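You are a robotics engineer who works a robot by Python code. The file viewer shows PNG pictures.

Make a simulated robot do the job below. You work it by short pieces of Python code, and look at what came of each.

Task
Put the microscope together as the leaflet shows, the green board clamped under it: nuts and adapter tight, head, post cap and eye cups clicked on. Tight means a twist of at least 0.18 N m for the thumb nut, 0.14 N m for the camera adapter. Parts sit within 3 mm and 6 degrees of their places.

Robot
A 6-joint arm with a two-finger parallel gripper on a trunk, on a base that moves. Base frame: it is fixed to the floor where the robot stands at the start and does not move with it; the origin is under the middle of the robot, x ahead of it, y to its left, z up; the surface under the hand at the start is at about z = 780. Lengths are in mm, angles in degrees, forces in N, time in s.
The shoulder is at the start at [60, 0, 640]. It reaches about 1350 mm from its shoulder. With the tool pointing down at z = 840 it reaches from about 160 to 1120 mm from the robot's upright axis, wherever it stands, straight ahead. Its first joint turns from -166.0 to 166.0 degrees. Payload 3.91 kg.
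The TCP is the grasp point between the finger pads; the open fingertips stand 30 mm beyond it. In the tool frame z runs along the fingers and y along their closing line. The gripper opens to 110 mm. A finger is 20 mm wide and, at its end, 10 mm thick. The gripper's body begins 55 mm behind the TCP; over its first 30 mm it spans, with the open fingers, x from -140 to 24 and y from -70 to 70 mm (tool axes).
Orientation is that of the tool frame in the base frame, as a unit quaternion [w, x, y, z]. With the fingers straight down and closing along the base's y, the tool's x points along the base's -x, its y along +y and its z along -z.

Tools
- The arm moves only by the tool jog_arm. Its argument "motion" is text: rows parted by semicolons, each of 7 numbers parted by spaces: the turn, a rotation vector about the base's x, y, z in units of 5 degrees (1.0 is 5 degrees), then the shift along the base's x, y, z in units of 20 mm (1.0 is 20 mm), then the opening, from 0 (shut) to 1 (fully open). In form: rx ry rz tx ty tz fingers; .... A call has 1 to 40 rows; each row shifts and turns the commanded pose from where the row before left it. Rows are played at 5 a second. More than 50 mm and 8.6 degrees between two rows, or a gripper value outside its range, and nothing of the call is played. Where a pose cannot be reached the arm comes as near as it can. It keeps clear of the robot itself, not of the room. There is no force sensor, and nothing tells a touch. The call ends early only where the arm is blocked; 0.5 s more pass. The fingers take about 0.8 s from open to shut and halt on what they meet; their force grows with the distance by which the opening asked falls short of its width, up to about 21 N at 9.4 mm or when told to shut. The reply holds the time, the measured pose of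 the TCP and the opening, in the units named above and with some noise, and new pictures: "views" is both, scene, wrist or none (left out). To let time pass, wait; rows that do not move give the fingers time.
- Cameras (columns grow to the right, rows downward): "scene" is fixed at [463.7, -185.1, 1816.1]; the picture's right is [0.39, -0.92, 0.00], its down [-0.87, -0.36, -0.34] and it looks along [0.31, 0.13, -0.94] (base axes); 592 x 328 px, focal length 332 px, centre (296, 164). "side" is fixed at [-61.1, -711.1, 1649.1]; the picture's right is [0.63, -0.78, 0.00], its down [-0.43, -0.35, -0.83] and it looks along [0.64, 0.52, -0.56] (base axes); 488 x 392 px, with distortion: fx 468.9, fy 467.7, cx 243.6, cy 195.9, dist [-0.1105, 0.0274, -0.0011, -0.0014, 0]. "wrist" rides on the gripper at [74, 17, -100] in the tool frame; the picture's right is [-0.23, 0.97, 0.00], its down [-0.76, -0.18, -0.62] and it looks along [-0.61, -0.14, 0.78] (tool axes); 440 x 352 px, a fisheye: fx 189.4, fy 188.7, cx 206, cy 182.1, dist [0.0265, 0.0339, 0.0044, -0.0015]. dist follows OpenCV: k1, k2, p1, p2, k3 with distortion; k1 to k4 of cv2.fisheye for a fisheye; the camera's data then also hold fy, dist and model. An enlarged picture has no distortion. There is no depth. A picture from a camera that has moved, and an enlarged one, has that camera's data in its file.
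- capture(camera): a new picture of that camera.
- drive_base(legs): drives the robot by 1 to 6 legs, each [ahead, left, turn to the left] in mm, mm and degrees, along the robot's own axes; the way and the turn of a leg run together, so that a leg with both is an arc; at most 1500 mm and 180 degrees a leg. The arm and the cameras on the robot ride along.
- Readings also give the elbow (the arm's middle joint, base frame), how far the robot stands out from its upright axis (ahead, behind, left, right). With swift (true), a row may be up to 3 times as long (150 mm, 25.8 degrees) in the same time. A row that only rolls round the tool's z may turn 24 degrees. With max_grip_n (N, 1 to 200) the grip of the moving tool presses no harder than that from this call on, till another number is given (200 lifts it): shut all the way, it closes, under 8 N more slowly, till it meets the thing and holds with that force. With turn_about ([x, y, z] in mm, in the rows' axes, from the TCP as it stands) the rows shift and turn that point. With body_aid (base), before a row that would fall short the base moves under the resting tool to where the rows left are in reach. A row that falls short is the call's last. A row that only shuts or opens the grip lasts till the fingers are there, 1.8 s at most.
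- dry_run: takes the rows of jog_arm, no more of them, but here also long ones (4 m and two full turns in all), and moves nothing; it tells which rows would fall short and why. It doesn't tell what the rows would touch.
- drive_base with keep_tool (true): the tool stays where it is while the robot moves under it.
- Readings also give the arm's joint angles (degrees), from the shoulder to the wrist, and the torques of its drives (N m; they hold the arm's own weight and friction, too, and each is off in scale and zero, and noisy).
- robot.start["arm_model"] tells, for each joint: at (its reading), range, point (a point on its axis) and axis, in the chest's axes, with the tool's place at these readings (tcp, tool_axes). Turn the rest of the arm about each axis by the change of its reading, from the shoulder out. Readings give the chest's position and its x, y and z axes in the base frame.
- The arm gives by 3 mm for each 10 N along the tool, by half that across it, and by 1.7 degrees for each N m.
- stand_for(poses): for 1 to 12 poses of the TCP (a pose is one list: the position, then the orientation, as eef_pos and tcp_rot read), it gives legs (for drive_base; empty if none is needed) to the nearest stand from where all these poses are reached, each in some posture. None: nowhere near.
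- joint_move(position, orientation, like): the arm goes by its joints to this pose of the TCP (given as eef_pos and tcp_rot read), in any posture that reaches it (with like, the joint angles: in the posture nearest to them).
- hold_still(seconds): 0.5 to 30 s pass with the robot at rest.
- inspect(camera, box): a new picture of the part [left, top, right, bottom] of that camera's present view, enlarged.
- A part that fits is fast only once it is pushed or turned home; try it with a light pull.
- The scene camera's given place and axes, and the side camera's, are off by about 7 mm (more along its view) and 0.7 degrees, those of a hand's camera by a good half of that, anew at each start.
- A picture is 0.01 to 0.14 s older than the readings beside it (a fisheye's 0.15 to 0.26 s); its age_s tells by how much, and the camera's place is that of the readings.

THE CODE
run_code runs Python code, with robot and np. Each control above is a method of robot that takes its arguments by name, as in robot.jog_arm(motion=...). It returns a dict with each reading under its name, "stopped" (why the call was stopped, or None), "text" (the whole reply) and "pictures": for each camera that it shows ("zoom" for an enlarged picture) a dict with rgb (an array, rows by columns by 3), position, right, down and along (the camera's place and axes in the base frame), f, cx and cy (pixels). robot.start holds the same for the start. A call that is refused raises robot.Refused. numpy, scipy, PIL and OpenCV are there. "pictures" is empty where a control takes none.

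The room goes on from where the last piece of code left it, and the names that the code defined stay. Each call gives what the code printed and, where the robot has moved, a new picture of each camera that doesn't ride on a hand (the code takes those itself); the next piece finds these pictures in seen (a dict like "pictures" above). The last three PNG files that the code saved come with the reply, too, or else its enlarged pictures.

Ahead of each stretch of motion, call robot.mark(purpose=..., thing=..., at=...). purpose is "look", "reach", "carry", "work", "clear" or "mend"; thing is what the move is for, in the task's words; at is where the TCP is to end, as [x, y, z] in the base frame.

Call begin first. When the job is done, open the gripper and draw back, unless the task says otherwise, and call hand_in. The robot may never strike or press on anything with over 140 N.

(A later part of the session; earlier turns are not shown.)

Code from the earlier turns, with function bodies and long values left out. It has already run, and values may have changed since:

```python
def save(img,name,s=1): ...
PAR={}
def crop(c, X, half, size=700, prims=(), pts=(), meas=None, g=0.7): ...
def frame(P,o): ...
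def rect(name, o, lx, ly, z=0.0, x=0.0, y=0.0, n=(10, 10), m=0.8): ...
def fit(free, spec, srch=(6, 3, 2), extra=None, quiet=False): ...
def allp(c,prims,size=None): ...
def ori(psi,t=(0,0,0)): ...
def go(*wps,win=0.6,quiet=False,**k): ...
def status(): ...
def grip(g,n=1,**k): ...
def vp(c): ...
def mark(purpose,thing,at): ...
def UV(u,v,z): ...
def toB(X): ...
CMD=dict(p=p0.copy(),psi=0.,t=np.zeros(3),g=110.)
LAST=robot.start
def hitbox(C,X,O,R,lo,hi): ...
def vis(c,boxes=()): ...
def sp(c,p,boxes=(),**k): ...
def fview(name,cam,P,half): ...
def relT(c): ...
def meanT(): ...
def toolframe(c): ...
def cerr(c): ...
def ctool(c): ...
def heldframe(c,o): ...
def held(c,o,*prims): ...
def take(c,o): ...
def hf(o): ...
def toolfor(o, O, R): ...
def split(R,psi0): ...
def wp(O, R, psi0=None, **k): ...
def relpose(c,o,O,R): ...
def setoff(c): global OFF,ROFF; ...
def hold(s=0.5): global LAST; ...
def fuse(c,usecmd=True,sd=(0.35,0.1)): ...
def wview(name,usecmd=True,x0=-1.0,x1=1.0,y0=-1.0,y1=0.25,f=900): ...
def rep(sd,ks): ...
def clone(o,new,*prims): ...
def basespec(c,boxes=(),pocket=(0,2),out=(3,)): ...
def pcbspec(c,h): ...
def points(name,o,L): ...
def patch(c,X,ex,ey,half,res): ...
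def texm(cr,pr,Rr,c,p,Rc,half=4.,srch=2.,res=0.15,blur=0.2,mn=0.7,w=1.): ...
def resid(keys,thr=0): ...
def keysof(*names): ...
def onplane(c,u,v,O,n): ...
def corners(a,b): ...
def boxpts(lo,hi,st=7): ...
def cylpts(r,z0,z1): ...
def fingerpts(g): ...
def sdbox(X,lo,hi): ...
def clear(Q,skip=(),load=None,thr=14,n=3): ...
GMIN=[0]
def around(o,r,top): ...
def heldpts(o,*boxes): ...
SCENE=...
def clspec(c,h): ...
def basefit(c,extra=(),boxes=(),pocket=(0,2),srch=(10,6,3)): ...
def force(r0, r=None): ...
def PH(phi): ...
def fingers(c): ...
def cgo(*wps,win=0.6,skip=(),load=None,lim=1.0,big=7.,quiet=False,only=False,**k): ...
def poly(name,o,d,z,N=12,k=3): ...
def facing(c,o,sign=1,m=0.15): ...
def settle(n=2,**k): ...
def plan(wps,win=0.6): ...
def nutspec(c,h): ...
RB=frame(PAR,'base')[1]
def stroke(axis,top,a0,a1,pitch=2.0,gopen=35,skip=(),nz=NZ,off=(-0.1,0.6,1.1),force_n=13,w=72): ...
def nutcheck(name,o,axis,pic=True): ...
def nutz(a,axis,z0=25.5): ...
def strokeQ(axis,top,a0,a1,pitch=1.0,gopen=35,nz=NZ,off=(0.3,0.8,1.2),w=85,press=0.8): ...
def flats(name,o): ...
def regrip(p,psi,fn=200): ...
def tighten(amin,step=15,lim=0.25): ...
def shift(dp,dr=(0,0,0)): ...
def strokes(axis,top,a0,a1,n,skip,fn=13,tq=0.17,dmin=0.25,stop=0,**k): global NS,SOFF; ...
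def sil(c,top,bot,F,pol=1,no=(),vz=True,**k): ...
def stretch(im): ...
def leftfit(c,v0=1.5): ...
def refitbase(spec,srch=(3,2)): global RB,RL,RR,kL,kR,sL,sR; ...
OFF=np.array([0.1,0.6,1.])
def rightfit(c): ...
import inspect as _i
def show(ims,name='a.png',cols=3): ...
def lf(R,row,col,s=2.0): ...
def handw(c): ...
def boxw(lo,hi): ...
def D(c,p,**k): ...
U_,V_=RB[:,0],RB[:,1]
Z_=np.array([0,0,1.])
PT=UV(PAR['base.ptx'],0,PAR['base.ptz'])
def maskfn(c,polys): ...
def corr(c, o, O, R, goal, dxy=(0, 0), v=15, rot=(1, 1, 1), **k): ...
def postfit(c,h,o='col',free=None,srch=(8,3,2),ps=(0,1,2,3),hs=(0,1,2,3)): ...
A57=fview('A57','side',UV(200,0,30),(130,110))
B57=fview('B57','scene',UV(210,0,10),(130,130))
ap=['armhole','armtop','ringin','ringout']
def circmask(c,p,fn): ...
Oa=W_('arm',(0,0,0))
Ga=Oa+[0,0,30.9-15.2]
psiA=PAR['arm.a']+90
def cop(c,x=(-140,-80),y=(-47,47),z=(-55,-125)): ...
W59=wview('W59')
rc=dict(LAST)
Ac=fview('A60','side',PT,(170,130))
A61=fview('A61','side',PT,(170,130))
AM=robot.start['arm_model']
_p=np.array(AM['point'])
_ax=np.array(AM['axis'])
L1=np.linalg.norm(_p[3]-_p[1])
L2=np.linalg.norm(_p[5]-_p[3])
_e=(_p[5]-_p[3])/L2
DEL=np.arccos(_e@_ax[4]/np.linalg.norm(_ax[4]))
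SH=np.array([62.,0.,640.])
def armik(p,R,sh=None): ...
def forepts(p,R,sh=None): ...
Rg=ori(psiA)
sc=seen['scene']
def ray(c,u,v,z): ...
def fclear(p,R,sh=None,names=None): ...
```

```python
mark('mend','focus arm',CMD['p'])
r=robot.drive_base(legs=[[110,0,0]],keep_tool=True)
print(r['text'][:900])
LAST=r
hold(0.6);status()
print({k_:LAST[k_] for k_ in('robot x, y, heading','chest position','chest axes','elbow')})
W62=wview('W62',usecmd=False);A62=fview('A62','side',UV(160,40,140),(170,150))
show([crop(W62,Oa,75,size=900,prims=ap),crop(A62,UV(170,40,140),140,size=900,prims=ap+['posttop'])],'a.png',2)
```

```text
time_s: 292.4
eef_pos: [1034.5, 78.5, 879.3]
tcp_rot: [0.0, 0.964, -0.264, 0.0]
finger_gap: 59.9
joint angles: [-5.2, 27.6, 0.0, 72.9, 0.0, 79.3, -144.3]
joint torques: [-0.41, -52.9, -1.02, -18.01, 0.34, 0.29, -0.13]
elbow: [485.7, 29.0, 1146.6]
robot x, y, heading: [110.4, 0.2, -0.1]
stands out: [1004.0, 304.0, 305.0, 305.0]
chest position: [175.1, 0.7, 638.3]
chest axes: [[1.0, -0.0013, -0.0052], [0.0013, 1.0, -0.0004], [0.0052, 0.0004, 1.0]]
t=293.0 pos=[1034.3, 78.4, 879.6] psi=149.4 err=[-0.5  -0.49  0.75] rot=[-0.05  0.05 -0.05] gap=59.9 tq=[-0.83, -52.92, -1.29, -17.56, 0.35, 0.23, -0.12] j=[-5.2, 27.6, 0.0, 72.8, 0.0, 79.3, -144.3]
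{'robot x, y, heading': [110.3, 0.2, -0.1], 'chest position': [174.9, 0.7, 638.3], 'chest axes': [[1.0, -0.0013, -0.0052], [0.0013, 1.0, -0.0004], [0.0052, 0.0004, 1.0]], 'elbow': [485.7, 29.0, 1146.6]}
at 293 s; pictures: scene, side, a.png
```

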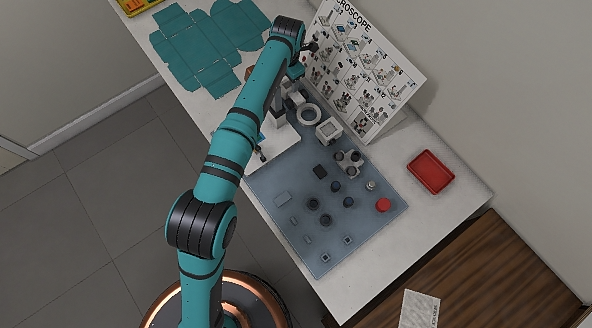

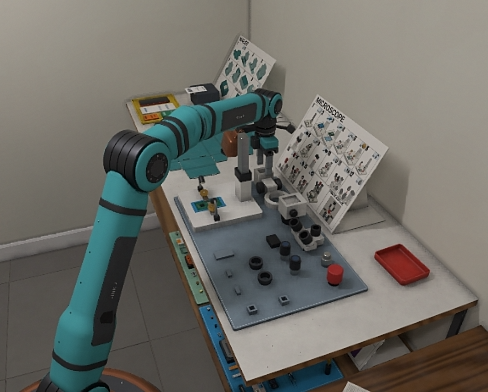

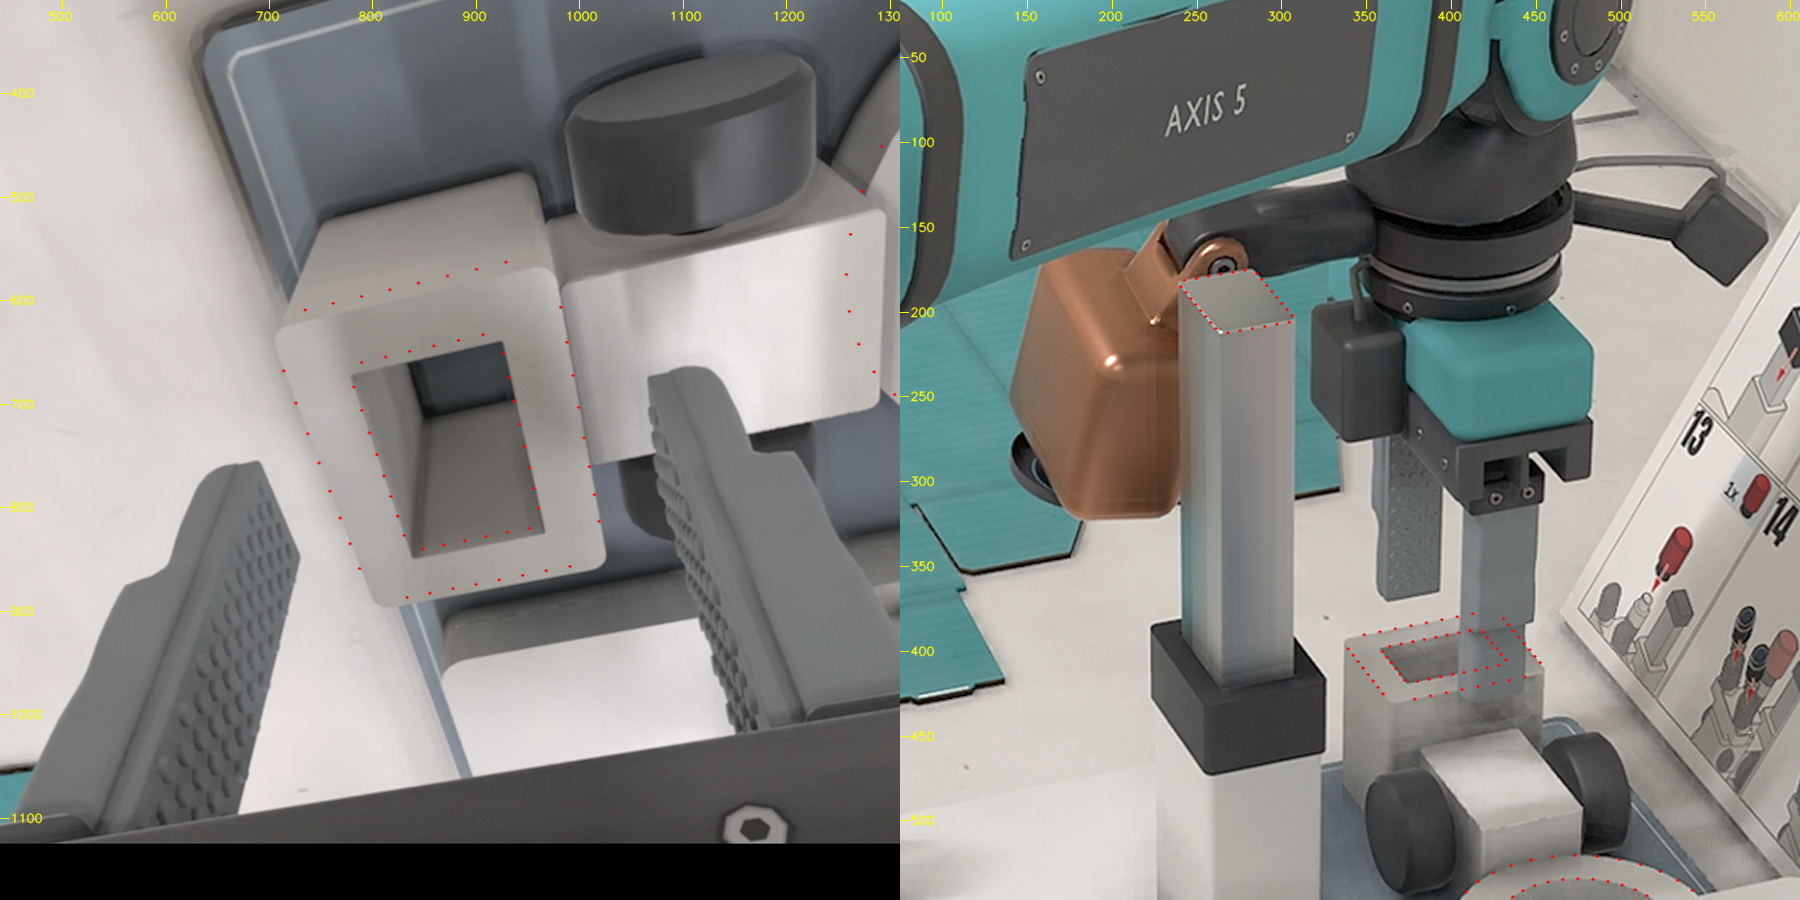

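```python
SH=np.array([173.,0.5,639.])
def force(r0,r=None):
    r=r or LAST;p=np.array(r['eef_pos']);e=np.array(r['elbow']);a=np.array([np.hypot(*(p-SH)[:2]),np.hypot(*(p-e)[:2])])/1000
    return (np.array(r['joint torques'])-r0['joint torques'])[[1,3]]/a
_clear0=clear
def clear(Q,skip=(),load=None,thr=14,n=3):
    b=_clear0(Q,skip,load,thr,n)
    f=min(fclear(q[:3],ori(q[3],q[4:7])) for q in Q);print('forearm',f);b[('forearm',f[1])]=(f[0],0)
    return b
Qt=plan([dict(p=CMD['p']-[0,0,5])]);print(Qt[0])
PAR.update({'arm.bz':-18.4,'arm.bw':35.,'arm.bx':-49.,'arm.bl':54.,'arm.sz':-55.4})
rect('armblock','arm','arm.bl','arm.bw',z='arm.bz',x='arm.bx',n=(10,8),m=0.75)
rect('armhb','arm','arm.hl','arm.hw',z='arm.sz',n=(8,8),m=0.7)
rect('armbot','arm','arm.l','arm.w',z='arm.sz',n=(8,8),m=0.7)
ap=['armhole','armtop','armblock','armhb','armbot','ringin','ringout']
def armspec(c,pre=''):
    return [D(c,pre+'armhole',pol=1,thr=4),D(c,pre+'armtop',sides=[1],pol=-1,thr=3,),D(c,pre+'armbot',sides=[3],pol=-1,thr=3),sp(c,pre+'armblock',sides=[1,2],pol=-1,thr=3)]
fuse(W62,usecmd=False,sd=(1.5,0.15));fuse(W59,usecmd=False,sd=(1.5,0.15))
k=fit(vp(W62)+vp(W59)+['arm.bz','arm.bw','arm.bx','arm.sz'],armspec(W62)+armspec(W59)+[D(B57,'armblock',sides=[1,2,3],pol=-1,thr=3),D(A57,'armblock',sides=[1,2,3],pol=-1,thr=3)],srch=(10,4,2),quiet=True);resid(k)
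print(ctool(W62)[0]-CMD['p'],ctool(W62)[0]-Ga,{k_:round(v,2) for k_,v in PAR.items() if k_.startswith('arm.')})
show([crop(W62,Oa,75,size=900,prims=ap,meas=k),crop(W59,Oa,75,size=900,prims=ap,meas=k)],'a.png',2)
```

```text
[1034.8    78.89  877.95  149.42    0.05   -0.05    0.     60.  ]
A57/armblock:28:0.13 B57/armblock:28:0.17 W59/armblock:11:0.15 W59/armbot:8:0.05 W59/armhole:28:0.33 W59/armtop:8:0.43 W62/armblock:13:0.14 W62/armbot:8:0.09 W62/armhole:28:0.24 W62/armtop:8:0.25
[ 0.24 -1.41  0.08] [ 0.14 -2.01 21.08] {'arm.x': 1034.9, 'arm.y': 79.49, 'arm.z': 842.15, 'arm.a': 59.42, 'arm.hl': 24.34, 'arm.hw': 36.36, 'arm.l': 44.13, 'arm.w': 56.21, 'arm.rx': -116.99, 'arm.rz': -35.14, 'arm.ri': 56.21, 'arm.ro': 83.84, 'arm.bz': -19.37, 'arm.bw': 35.95, 'arm.bx': -48.83, 'arm.bl': 54.0, 'arm.sz': -54.46}
at 293 s; pictures: a.png
```

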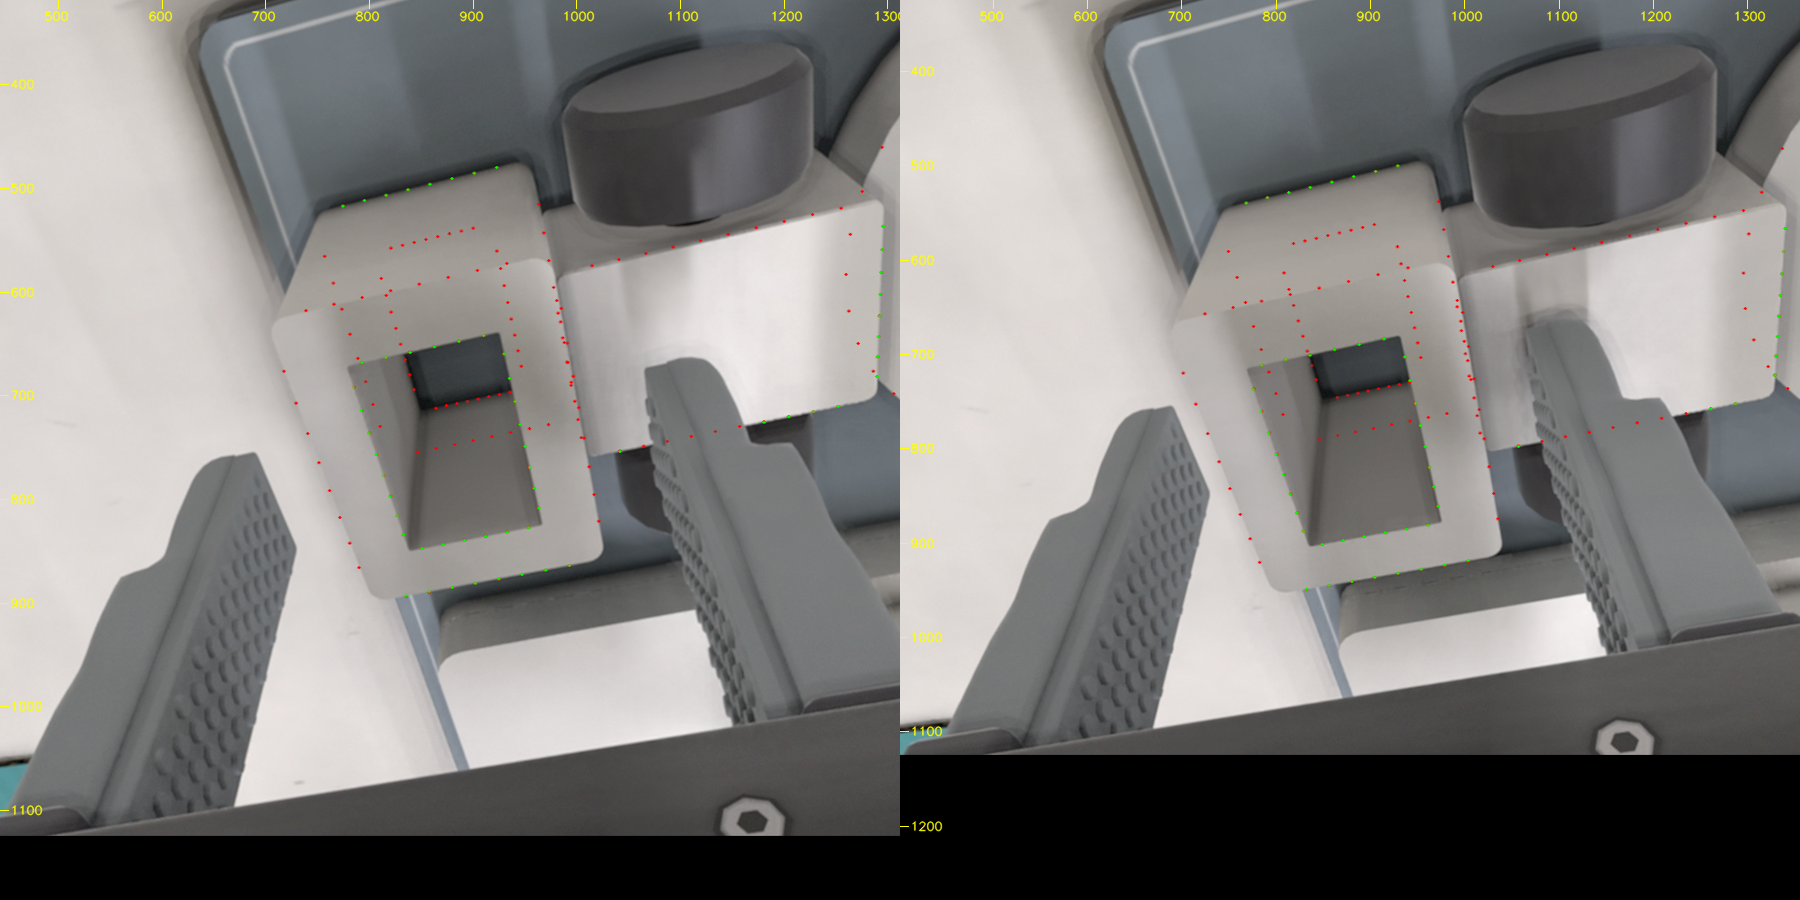

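```python
r0=dict(LAST)
mark('reach','focus arm',Ga)
cgo(dict(p=CMD['p']+[-0.14,1.9,-21.8],v=45,s=1),big=4,lim=2)
print(force(r0))
hold(0.5)
W63=wview('W63');fuse(W63,usecmd=False,sd=(1.5,0.15))
k=fit(vp(W63),armspec(W63),srch=(10,4,2),quiet=True);resid(k);print(cerr(W63),RB.T@(ctool(W63)[0]-Ga))
take(W63,'arm');print({k_:round(v,2) for k_,v in PAR.items() if k_.startswith('armH.')})
show([crop(W63,Oa,75,size=900,prims=ap,meas=k)],'a.png',2)
```

```text
clearance (6 rows): fingers-armB 4.7@6.0, copper-col 6.3@6.0, fingers-armS 6.9@6.0, fingers-armK 9.3@6.0, copper-post 9.9@0.3, fingers-armK2 10.5@4.3
forearm (10.6, 'post')
t=294.7 pos=[1036.2, 78.8, 857.4] psi=149.4 err=[ 1.54 -1.99  0.35] rot=[-0.05  0.05 -0.05] gap=59.9 tq=[-1.04, -53.39, -1.06, -18.0, 0.35, 0.32, -0.08] j=[-5.3, 28.1, 0.0, 74.5, 0.0, 77.2, -144.2]
[-0.54 -0.8 ]
W63/armblock:11:0.09 W63/armbot:8:0.06 W63/armhole:27:0.33 W63/armtop:8:0.35
(array([ 1.61, -1.22, -0.3 ]), array([-0.05,  0.17,  0.08])) [ 1.14  0.76 -1.1 ]
{'armH.x': 1.12, 'armH.y': 0.75, 'armH.z': -14.6, 'armH.a': -90.08, 'armH.p': np.float64(-0.06), 'armH.r': np.float64(-0.11)}
at 295 s; pictures: scene, side, a.png
```

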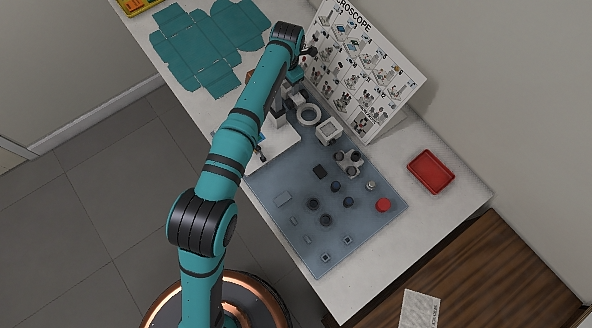

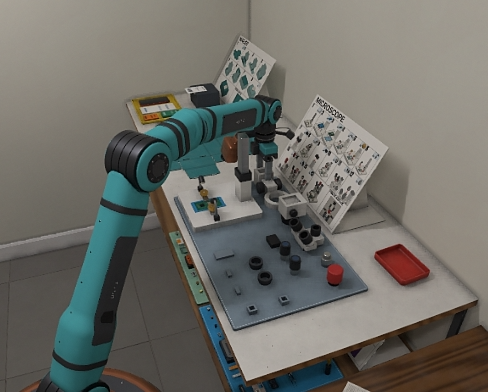

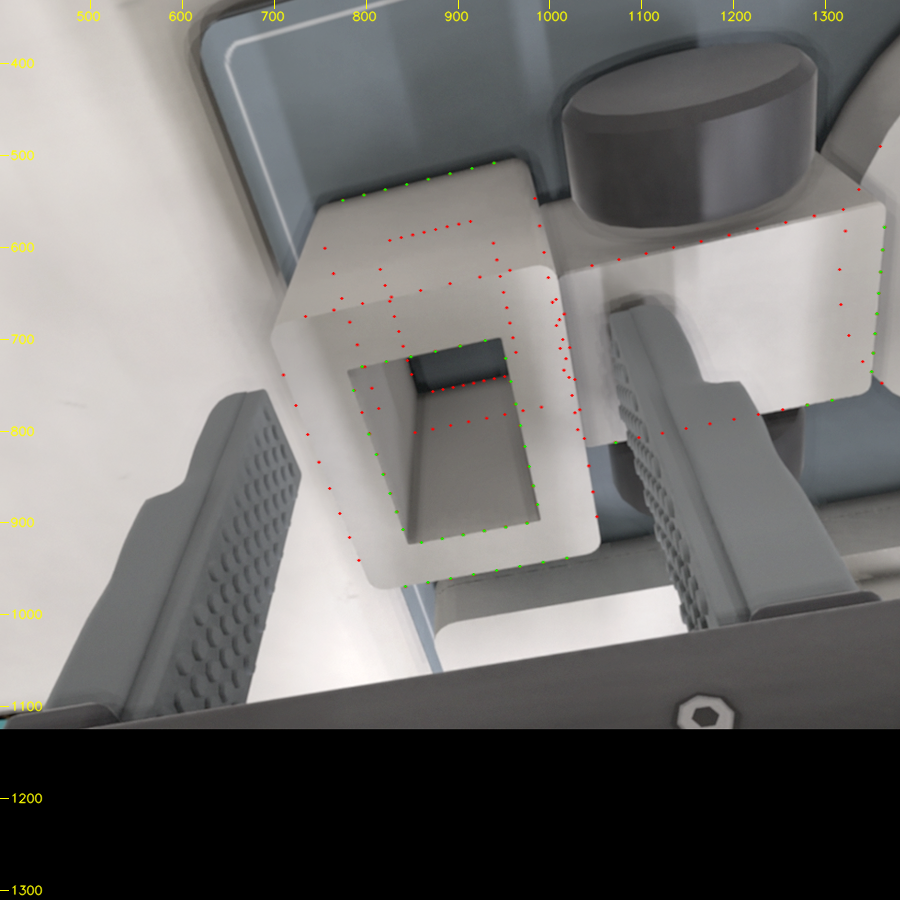

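```python
grip(0,2);r0=dict(LAST);GMIN[0]=44
mark('carry','focus arm',PT+[0,0,75])
go(dict(p=CMD['p']+[0,0,15],v=35,s=1));hold(0.6);print(force(r0))
PAR['armH.y']=0.
W64=wview('W64');A64=fview('A64','side',UV(200,10,30),(130,110));B64=fview('B64','scene',UV(210,0,10),(130,130))
h64=held(W64,'arm',*ap)
show([crop(W64,Oa+[0,0,15],95,size=900,prims=h64),crop(A64,UV(215,10,30),100,size=900,prims=held(A64,'arm',*ap))],'a.png',2)
```

```text
t=295.9 pos=[1036.1, 78.6, 857.5] psi=149.4 err=[ 1.44 -2.19  0.45] rot=[-0.05  0.05 -0.05] gap=44.0 tq=[-0.67, -54.66, -0.97, -17.99, 0.72, 0.22, -0.29] j=[-5.3, 28.1, 0.0, 74.5, 0.0, 77.2, -144.2]
t=297.4 pos=[1035.7, 78.8, 872.2] psi=149.4 err=[ 1.04 -1.99  0.15] rot=[-0.05  0.05 -0.05] gap=44.0 tq=[-0.89, -58.0, -1.14, -20.6, 0.07, 0.5, 0.01] j=[-5.3, 27.8, 0.0, 73.4, 0.1, 78.6, -144.2]
[-3.23 -4.94]
Traceback (most recent call last):
  File "code130", line 7, in <module>
    show([crop(W64,Oa+[0,0,15],95,size=900,prims=h64),crop(A64,UV(215,10,30),100,size=900,prims=held(A64,'arm',*ap))],'a.png',2)
                                                      ~~~~^^^^^^^^^^^^^^^^^^^^^^^^^^^^^^^^^^^^^^^^^^^^^^^^^^^^^^^^^^
KeyError: 'id'
at 298 s; pictures: scene, side, 1536_zoom.png, 1537_zoom.png, 1538_zoom.png
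```

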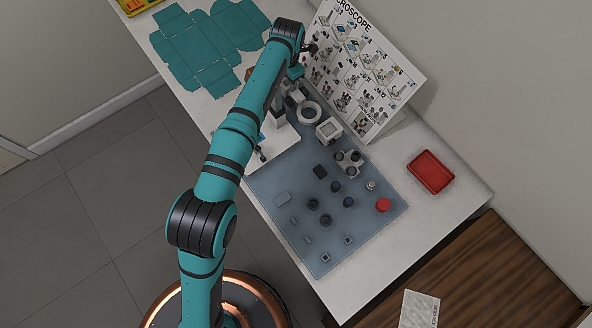

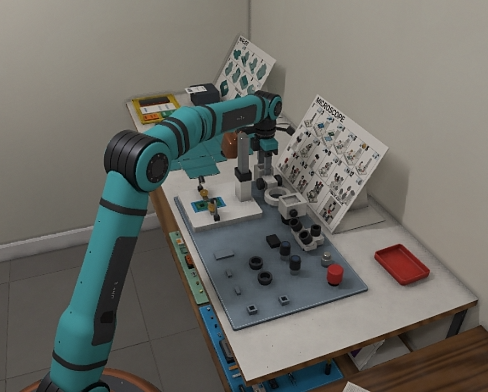

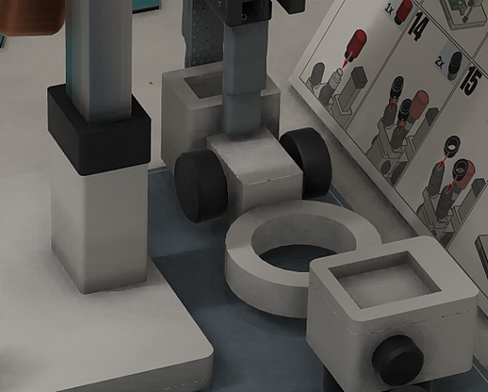

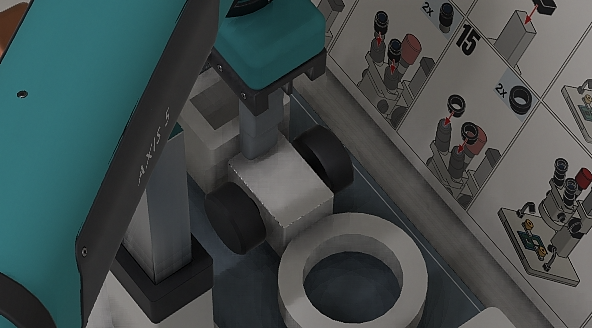

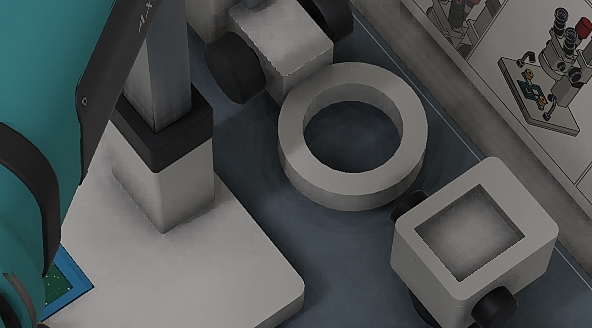

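```python
fuse(W64,usecmd=False,sd=(1.,0.12))
hw_=h64[0].split(':')[0]+':'
S=[D(W64,hw_+'armhole',pol=1,thr=4),D(W64,hw_+'armtop',sides=[1],pol=-1,thr=3,),D(W64,hw_+'armbot',sides=[3],pol=-1,thr=3),sp(W64,hw_+'armblock',sides=[1,2],pol=-1,thr=3),
   D(B64,hw_+'ringin',pol=1,thr=4),D(B64,hw_+'ringout',pol=-1,thr=3),sp(A64,hw_+'ringin',[('base',(178,-190,-20),(258,-110,60))],pol=1,thr=3),D(A64,hw_+'armblock',sides=[1,2,3],pol=-1,thr=3)]
k=fit(vp(W64)+hf('arm'),S,srch=(10,4,2))
print(cerr(W64),relpose(W64,'arm',Oa,frame(PAR,'arm')[1]))
show([crop(W64,Oa+[0,0,15],95,size=630,prims=h64,meas=k),crop(A64,UV(215,10,30),100,size=630,prims=h64,meas=k),crop(B64,UV(215,10,30),100,size=630,prims=h64,meas=k)],'a.png',3)
```

```text
W64_0=1.00(0.29)  W64_1=0.06(0.26)  W64_2=-1.24(0.24)  W64_3=-0.05(0.11)  W64_4=-0.03(0.10)  W64_5=0.06(0.10)  armH.x=1.08(0.07)  armH.y=0.02(0.03)  armH.z=-14.46(0.11)  armH.a=-90.18(0.06)  armH.p=-0.02(0.08)  armH.r=-0.23(0.06)
   res W64/W64:armhole:25:0.25 W64/W64:armtop:6:0.37 W64/W64:armbot:8:0.11 W64/W64:armblock:13:0.25 B64/W64:ringin:35:0.08 B64/W64:ringout:33:0.07 A64/W64:ringin:21:0.15 A64/W64:armblock:28:0.13
(array([ 1.35, -1.77, -0.62]), array([-0.04,  0.05,  0.09])) (array([ 0.14, -0.12, 14.81]), array([-0.22, -0.03, -0.08]))
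at 298 s; pictures: a.png
```

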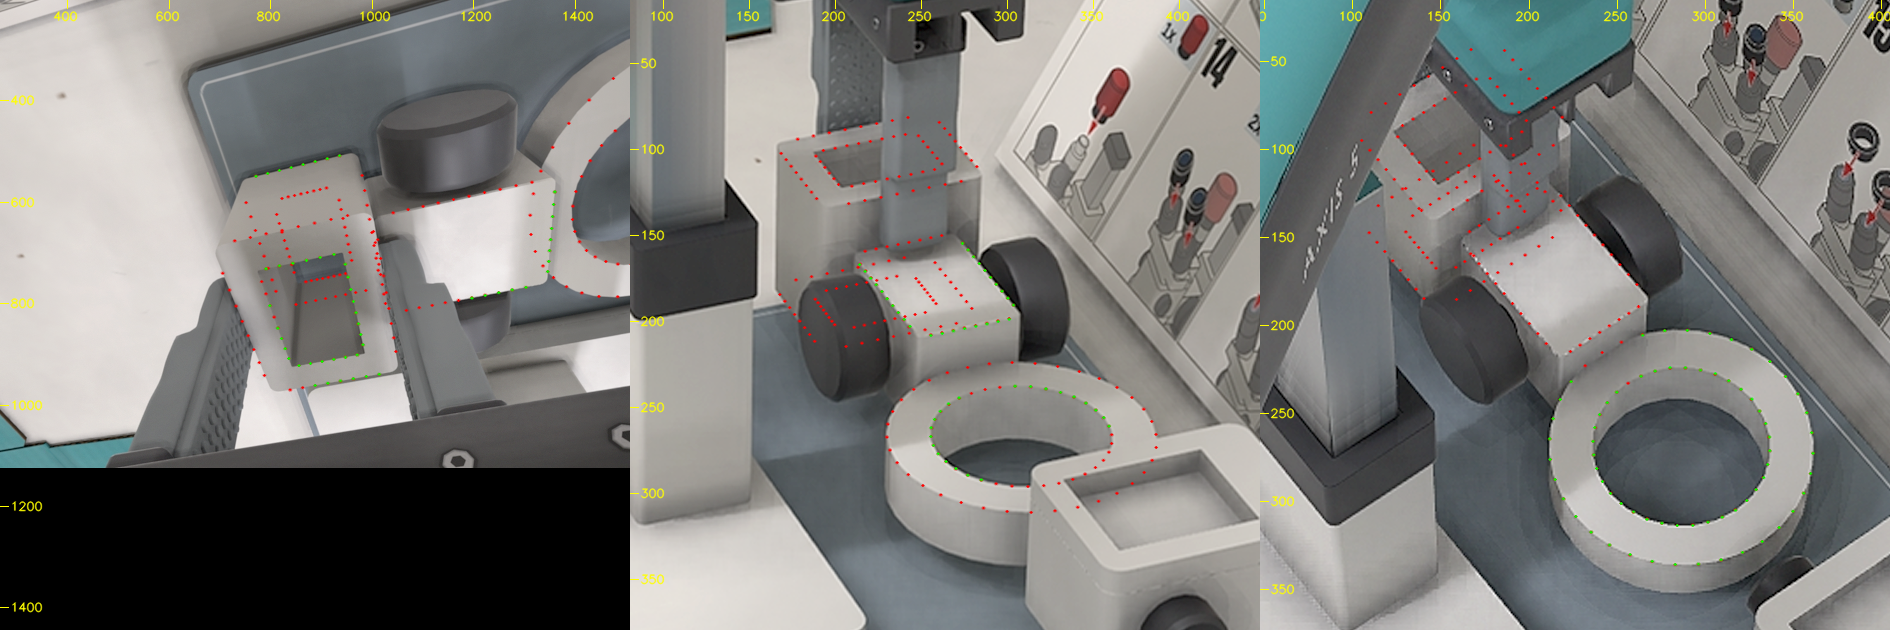

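```python
OFF[:]=[1.0,-1.6,0.0]
for n in('armS','armB','armK','armK2','armR'): SCENE.pop(n,None)
lda=heldpts('arm',([-22,-28,-55],[22,28,0]),([-76,-40,-55],[-22,40,-10]),([-159,-42,-55],[-76,42,-35]))
w=wp(*toolfor('arm',PT+[0,0,55+5],RB),psi0=59.5);print(w)
p0=CMD['p'].copy();up=p0.copy();up[2]=w['p'][2]+10
path=[dict(p=p0+[0,0,40],v=100),dict(p=up+[0,0,8],v=170),dict(w,p=w['p']+[0,0,12],v=120,w=36),dict(w,v=30,s=1)]
cgo(*path,load=lda,big=5,lim=3)
hold(0.8)
W65=wview('W65');A65=fview('A65','side',PT+[0,0,30]-50*U_,(150,110));B65=fview('B65','scene',PT-50*U_,(140,140))
h65=held(W65,'arm',*ap)
show([crop(W65,PT+[0,0,20],105,size=950,prims=h65+['posttop','baseout','pocket']),crop(A65,PT+[0,0,20]-50*U_,110,size=950,prims=h65+['posttop'])],'a.png',2)
```

```text
{'p': array([ 906.74,   66.49, 1101.14]), 'psi': np.float64(59.6616728831398), 't': array([ 0.26, -0.15,  0.  ])}
clearance (26 rows): load-post 6.2@26.0, copper-post 11.5@0.3
forearm (25.6, 'post')
t=303.5 pos=[906.2, 64.6, 1100.6] psi=59.7 err=[-0.54 -1.89 -0.54] rot=[-0.14 -0.05  0.34] gap=44.0 tq=[-0.91, -44.81, -1.52, -19.85, 0.43, 0.16, -0.02] j=[-5.1, 14.6, 0.0, 69.0, 0.1, 96.0, -55.0]
at 304 s; pictures: scene, side, a.png
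```

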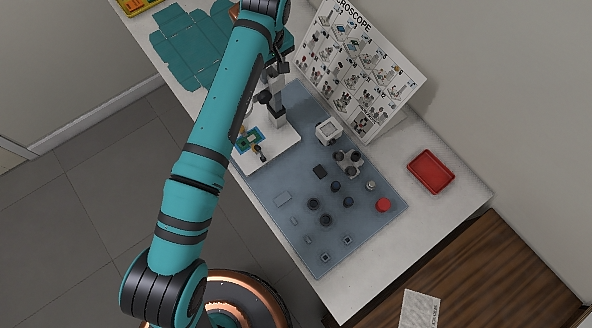

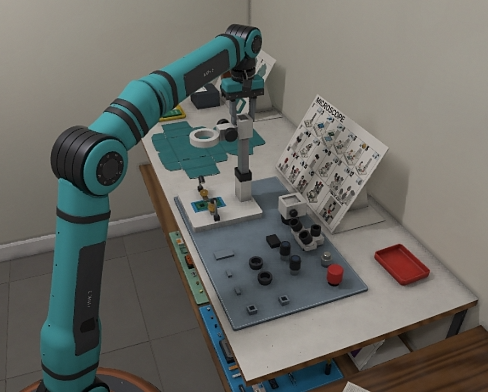

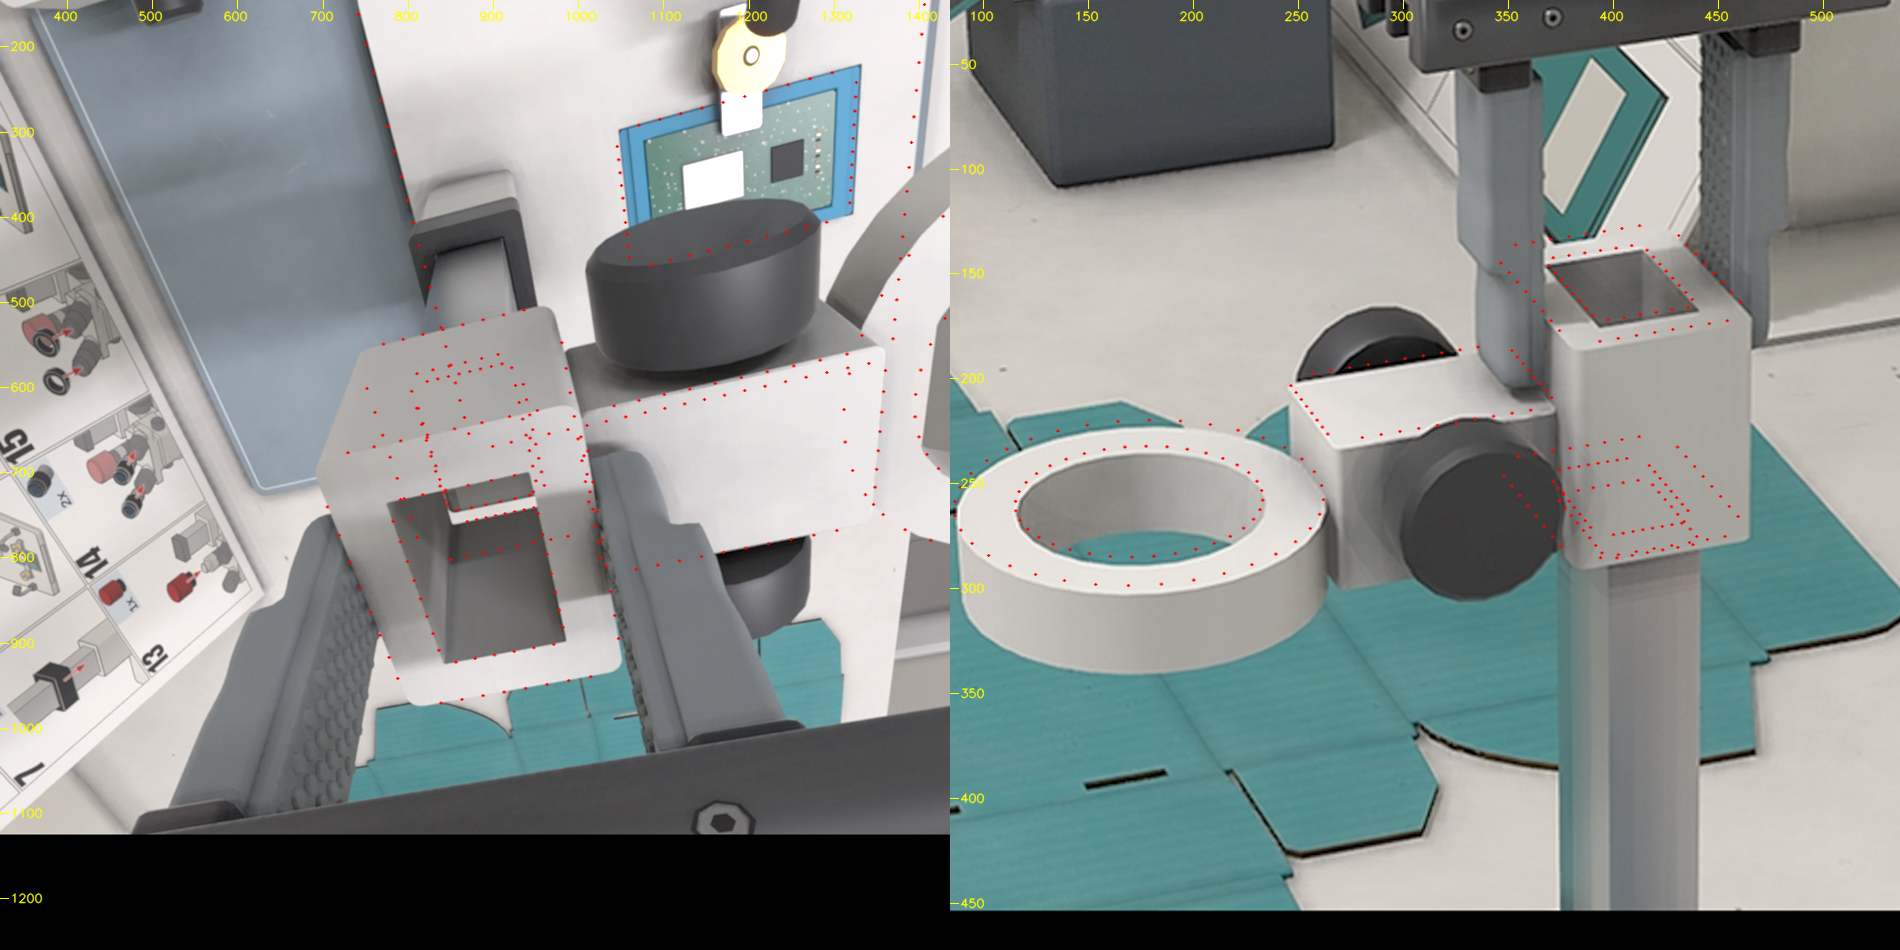

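```python
rect('colT','base',40,52,z=101.7,x='base.ptx',n=(8,8),m=0.7)
rect('postC','base','base.pa','base.pb',z=101.7,x='base.ptx',n=(8,8),m=0.7)
def armpost(c,A,B,free=(),srch=(10,4,2),ptop=True):
    h=held(c,'arm',*ap);n=c['name']+':'
    fuse(c,usecmd=False,sd=(1.,0.12))
    O,R=heldframe(c,'arm')(PAR);z=toB(O)[2]
    bx=[('base',(93,-30,z-57),(141,30,z)),('base',(38,-42,z-57),(97,42,z-8)),('base',(-45,-44,z-57),(42,44,z-33)),('base',(95,-28,0),(139,28,103)),('base',(-16,-96,0),(16,-10,72))]
    S=[D(c,n+'armhole',pol=1,thr=4),D(c,n+'armtop',sides=[1],pol=-1,thr=3,),D(c,n+'armbot',sides=[3],pol=-1,thr=3),
       sp(c,'baseout',bx,sides=[0,2,3],thr=2.),sp(c,'pocket',bx,sides=[0,2,3],pol=1,thr=4),
       D(A,n+'ringin',pol=1,thr=4),D(A,n+'armhole',pol=1,thr=4),D(A,n+'armbot',sides=[3],thr=3)]
    if ptop: S+=[D(c,'posttop',sides=[1],pol=1,thr=6),D(c,n+'armhb',sides=[1],pol=-1,thr=6)]
    k=fit(vp(c)+list(free),S,srch=srch,quiet=True);resid(k);print(cerr(c),relpose(c,'arm',PT,RB));return k,h
k,h65=armpost(W65,A65,B65,free=hf('arm'),ptop=False)
print({k_:round(v,2) for k_,v in PAR.items() if k_.startswith('armH.')})
show([crop(W65,PT+18*V_,14,size=630,prims=['W65:armhb','posttop'],meas=k),crop(W65,UV(117,-10,102),50,size=630,prims=['colT','postC','baseout'],meas=k),crop(A65,PT+[0,0,20],50,size=630,prims=h65+['posttop'],meas=k)],'a.png',3)
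save(allp(W65,['baseout','pocket']),'b.png') if 0 else None
```

```text
A65/W65:armbot:8:1.00 A65/W65:armhole:28:0.20 A65/W65:ringin:36:0.12 W65/W65:armbot:6:0.28 W65/W65:armhole:28:0.35 W65/W65:armtop:8:0.45 W65/baseout:27:0.14 W65/pocket:12:0.14
(array([ 0.09, -0.67, -1.18]), array([ 0.1 , -0.08, -0.05])) (array([-1.24,  0.37, 58.78]), array([ 0.24, -0.1 ,  0.06]))
{'armH.x': 1.06, 'armH.y': 0.01, 'armH.z': -14.51, 'armH.a': -90.07, 'armH.p': -0.08, 'armH.r': -0.19}
at 304 s; pictures: a.png
```

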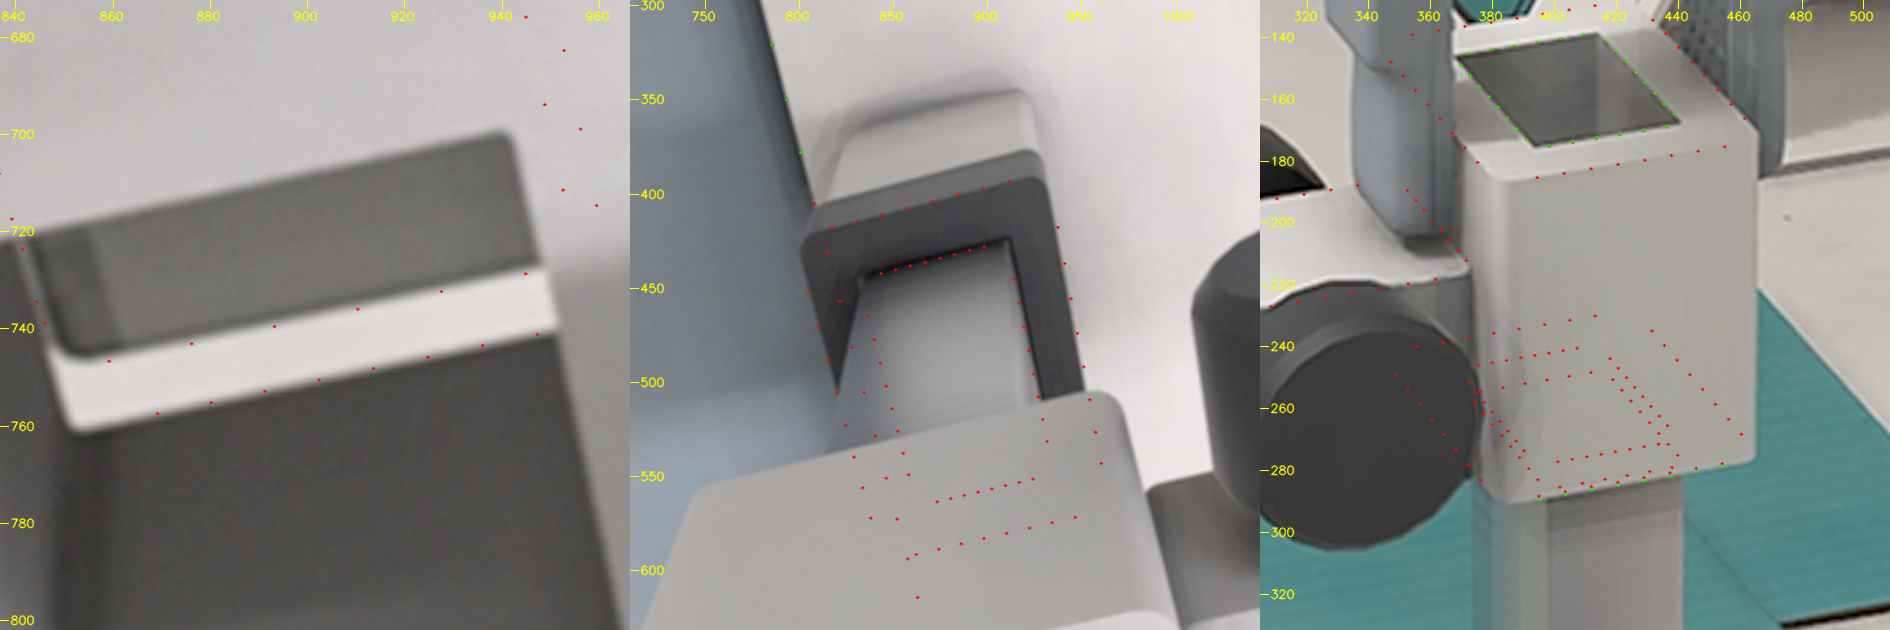

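```python
PAR['arm.sz']=-55.;PAR['arm.hl']=24.6;PAR['arm.hw']=36.6
k,h65=armpost(W65,A65,B65,free=hf('arm'),ptop=True)
w=corr(W65,'arm',PT,RB,(0,0,56.3),dxy=(-0.3,0),s=1,rot=(0.7,0.7,0.7));print(RB.T@(w['p']-CMD['p']),w)
go(w);hold(0.7);r0=dict(LAST)
W66=wview('W66');A66=fview('A66','side',PT+[0,0,30]-50*U_,(150,110))
k,h66=armpost(W66,A66,None,ptop=True)
show([crop(W66,PT+18*V_,14,size=630,prims=['W66:armhb','posttop'],meas=k),crop(W66,UV(117,-10,102),50,size=630,prims=['colT','postC','baseout'],meas=k),crop(A66,PT+[0,0,20],50,size=630,prims=h66+['posttop'],meas=k)],'a.png',3)
```

```text
A65/W65:armbot:8:0.10 A65/W65:armhole:28:0.17 A65/W65:ringin:36:0.11 W65/W65:armbot:6:0.24 W65/W65:armhb:8:0.37 W65/W65:armhole:28:0.17 W65/W65:armtop:8:0.14 W65/baseout:27:0.32 W65/pocket:12:0.24 W65/posttop:6:0.14
(array([ 0.12, -0.66, -0.88]), array([ 0.09, -0.08, -0.05])) (array([-1.14,  0.73, 58.62]), array([ 0.27, -0.11,  0.06]))
[ 0.86 -0.68 -2.32] {'p': array([ 907.13,   65.47, 1098.83]), 'psi': 59.62160562641742, 't': array([ 0.14,  0.01, -0.  ]), 'v': 15, 's': 1}
t=305.4 pos=[906.3, 63.2, 1098.6] psi=59.6 err=[-0.83 -2.27 -0.23] rot=[ 0.22  0.06 -0.03] gap=44.0 tq=[-0.9, -44.75, -0.96, -19.89, 0.47, 0.2, -0.12] j=[-4.9, 14.6, 0.0, 69.1, 0.3, 96.0, -54.7]
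A66/W66:armbot:8:0.04 A66/W66:armhole:28:0.21 A66/W66:ringin:36:0.14 W66/W66:armbot:6:0.27 W66/W66:armhole:28:0.18 W66/W66:armtop:8:0.15 W66/baseout:29:0.51 W66/pocket:13:0.24
(array([-0.48, -2.07, -0.3 ]), array([0.26, 0.02, 0.09])) (array([-0.15, -1.49, 56.88]), array([0.18, 0.13, 0.16]))
at 306 s; pictures: scene, side, a.png
```

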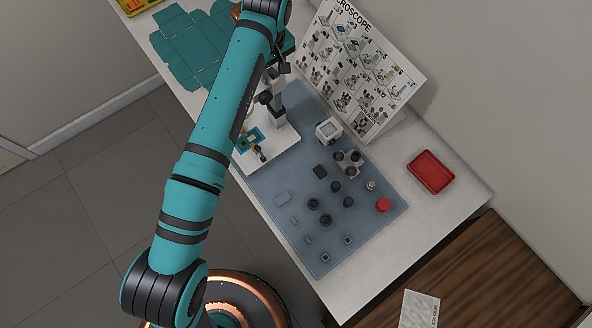

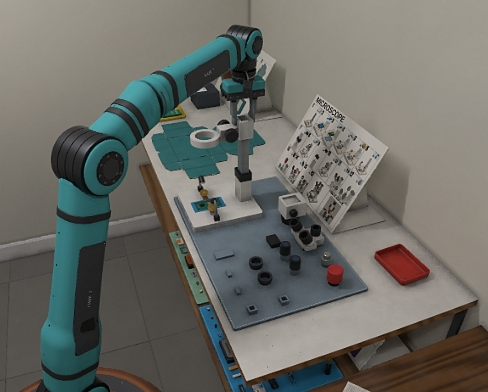

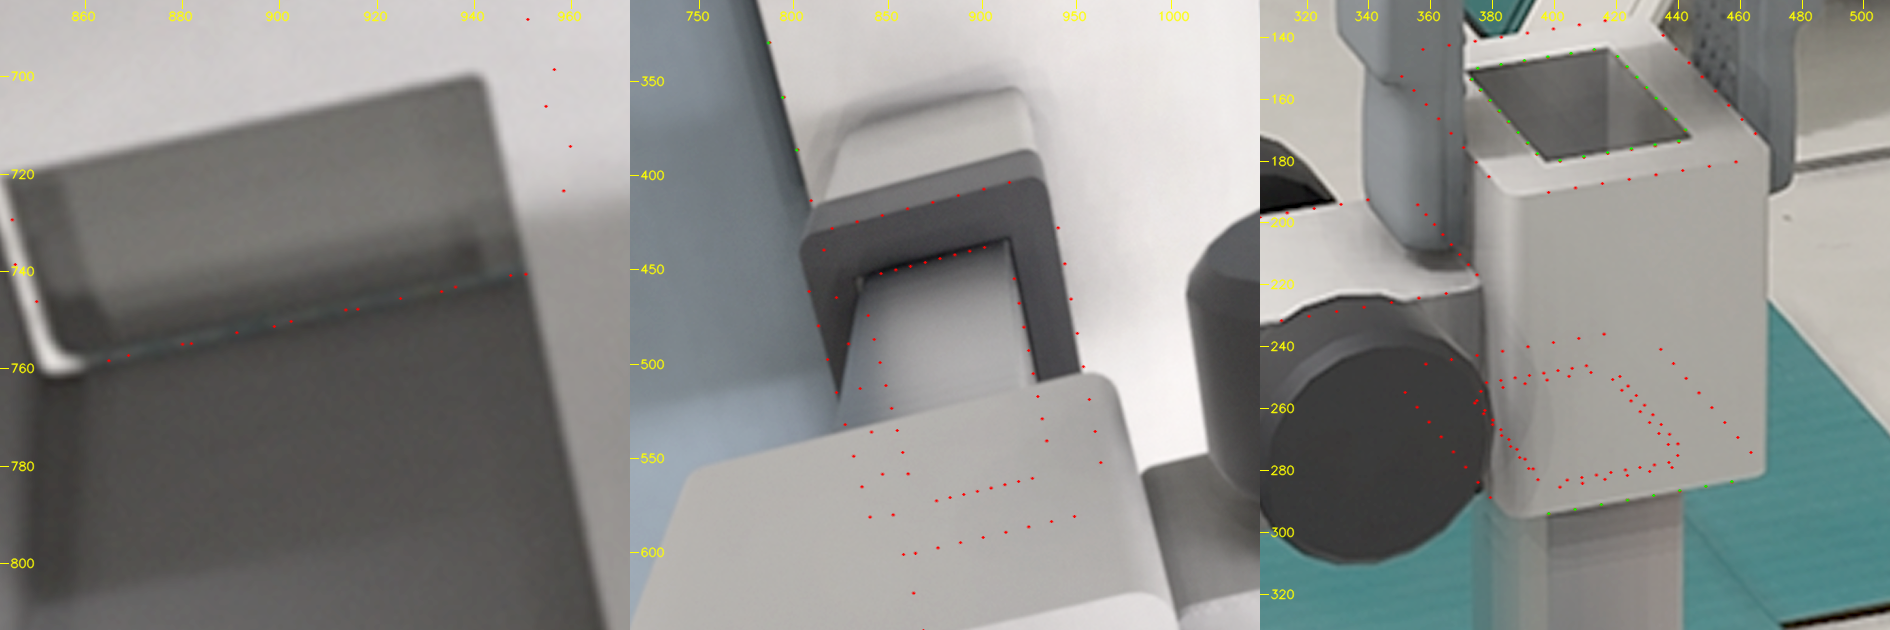

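```python
go(dict(p=CMD['p']+0.9*V_-0.6*Z_,v=5,s=1));hold(0.6);r0=dict(LAST)
W67=wview('W67');A67=fview('A67','side',PT+[0,0,30]-50*U_,(150,110))
k,h67=armpost(W67,A67,None,ptop=True)
show([crop(W67,PT+18*V_,14,size=630,prims=['W67:armhb','posttop'],meas=k),crop(A67,PT+[0,0,20],50,size=630,prims=h67+['posttop'],meas=k)],'a.png',3)
```

```text
t=307.1 pos=[907.6, 63.8, 1098.8] psi=59.6 err=[ 0.01 -2.44  0.57] rot=[ 0.22  0.06 -0.03] gap=44.0 tq=[-1.07, -44.51, -1.02, -19.92, 0.51, 0.31, -0.02] j=[-5.0, 14.7, 0.0, 68.9, 0.3, 96.1, -54.6]
A67/W67:armbot:8:0.06 A67/W67:armhole:28:0.25 A67/W67:ringin:36:0.22 W67/W67:armbot:6:0.22 W67/W67:armhb:8:0.44 W67/W67:armhole:28:0.18 W67/W67:armtop:8:0.12 W67/baseout:27:0.51 W67/pocket:12:0.20 W67/posttop:6:0.21
(array([ 0.36, -1.4 ,  0.18]), array([0.21, 0.08, 0.1 ])) (array([ 0.23,  0.39, 56.76]), array([0.1 , 0.16, 0.17]))
at 308 s; pictures: scene, side, a.png
```

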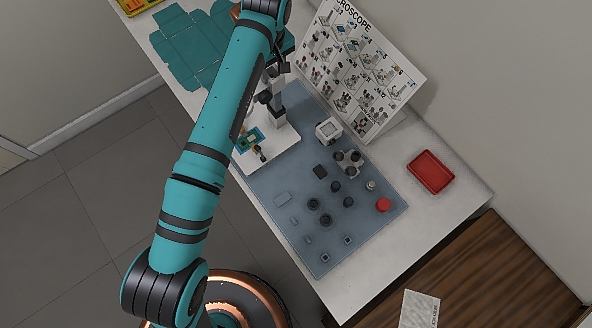

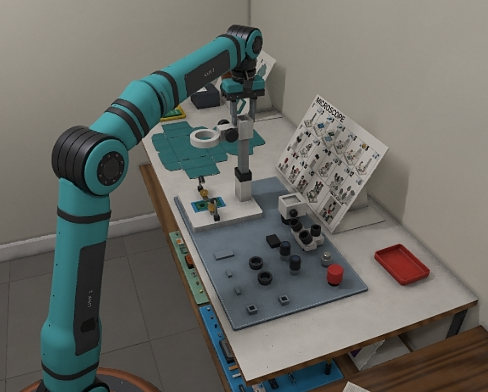

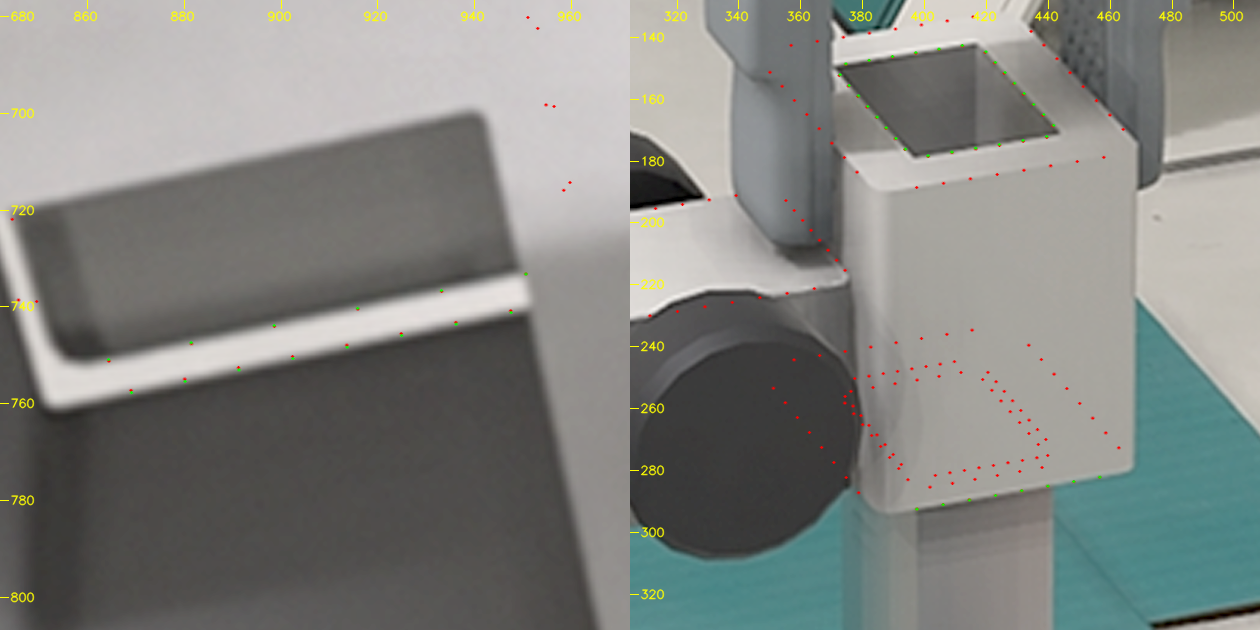

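```python
go(dict(p=CMD['p']-5.5*Z_,v=9,s=1));print(force(r0))
W68=wview('W68');A68=fview('A68','side',PT+[0,0,30]-50*U_,(150,110))
k,h68=armpost(W68,A68,None,ptop=False)
show([crop(W68,PT+18*V_,14,size=630,prims=['W68:armhb','posttop'],meas=k),crop(A68,PT+[0,0,20],50,size=630,prims=h68+['posttop'],meas=k)],'a.png',3)
```

```text
t=309.6 pos=[907.6, 64.4, 1093.4] psi=59.6 err=[ 0.01 -1.84  0.67] rot=[ 0.22  0.06 -0.03] gap=44.0 tq=[-0.86, -44.84, -1.43, -20.16, 0.57, 0.23, -0.11] j=[-5.0, 14.6, 0.0, 69.7, 0.3, 95.4, -54.7]
[-0.41 -0.06]
A68/W68:armbot:8:0.04 A68/W68:armhole:28:0.13 A68/W68:ringin:36:0.10 W68/W68:armbot:6:0.23 W68/W68:armhole:28:0.19 W68/W68:armtop:7:0.19 W68/baseout:27:0.39 W68/pocket:12:0.26
(array([-0.11, -1.69,  0.11]), array([ 0.21, -0.02,  0.06])) (array([-0.01, -0.09, 51.19]), array([0.15, 0.08, 0.13]))
at 310 s; pictures: scene, side, a.png
```

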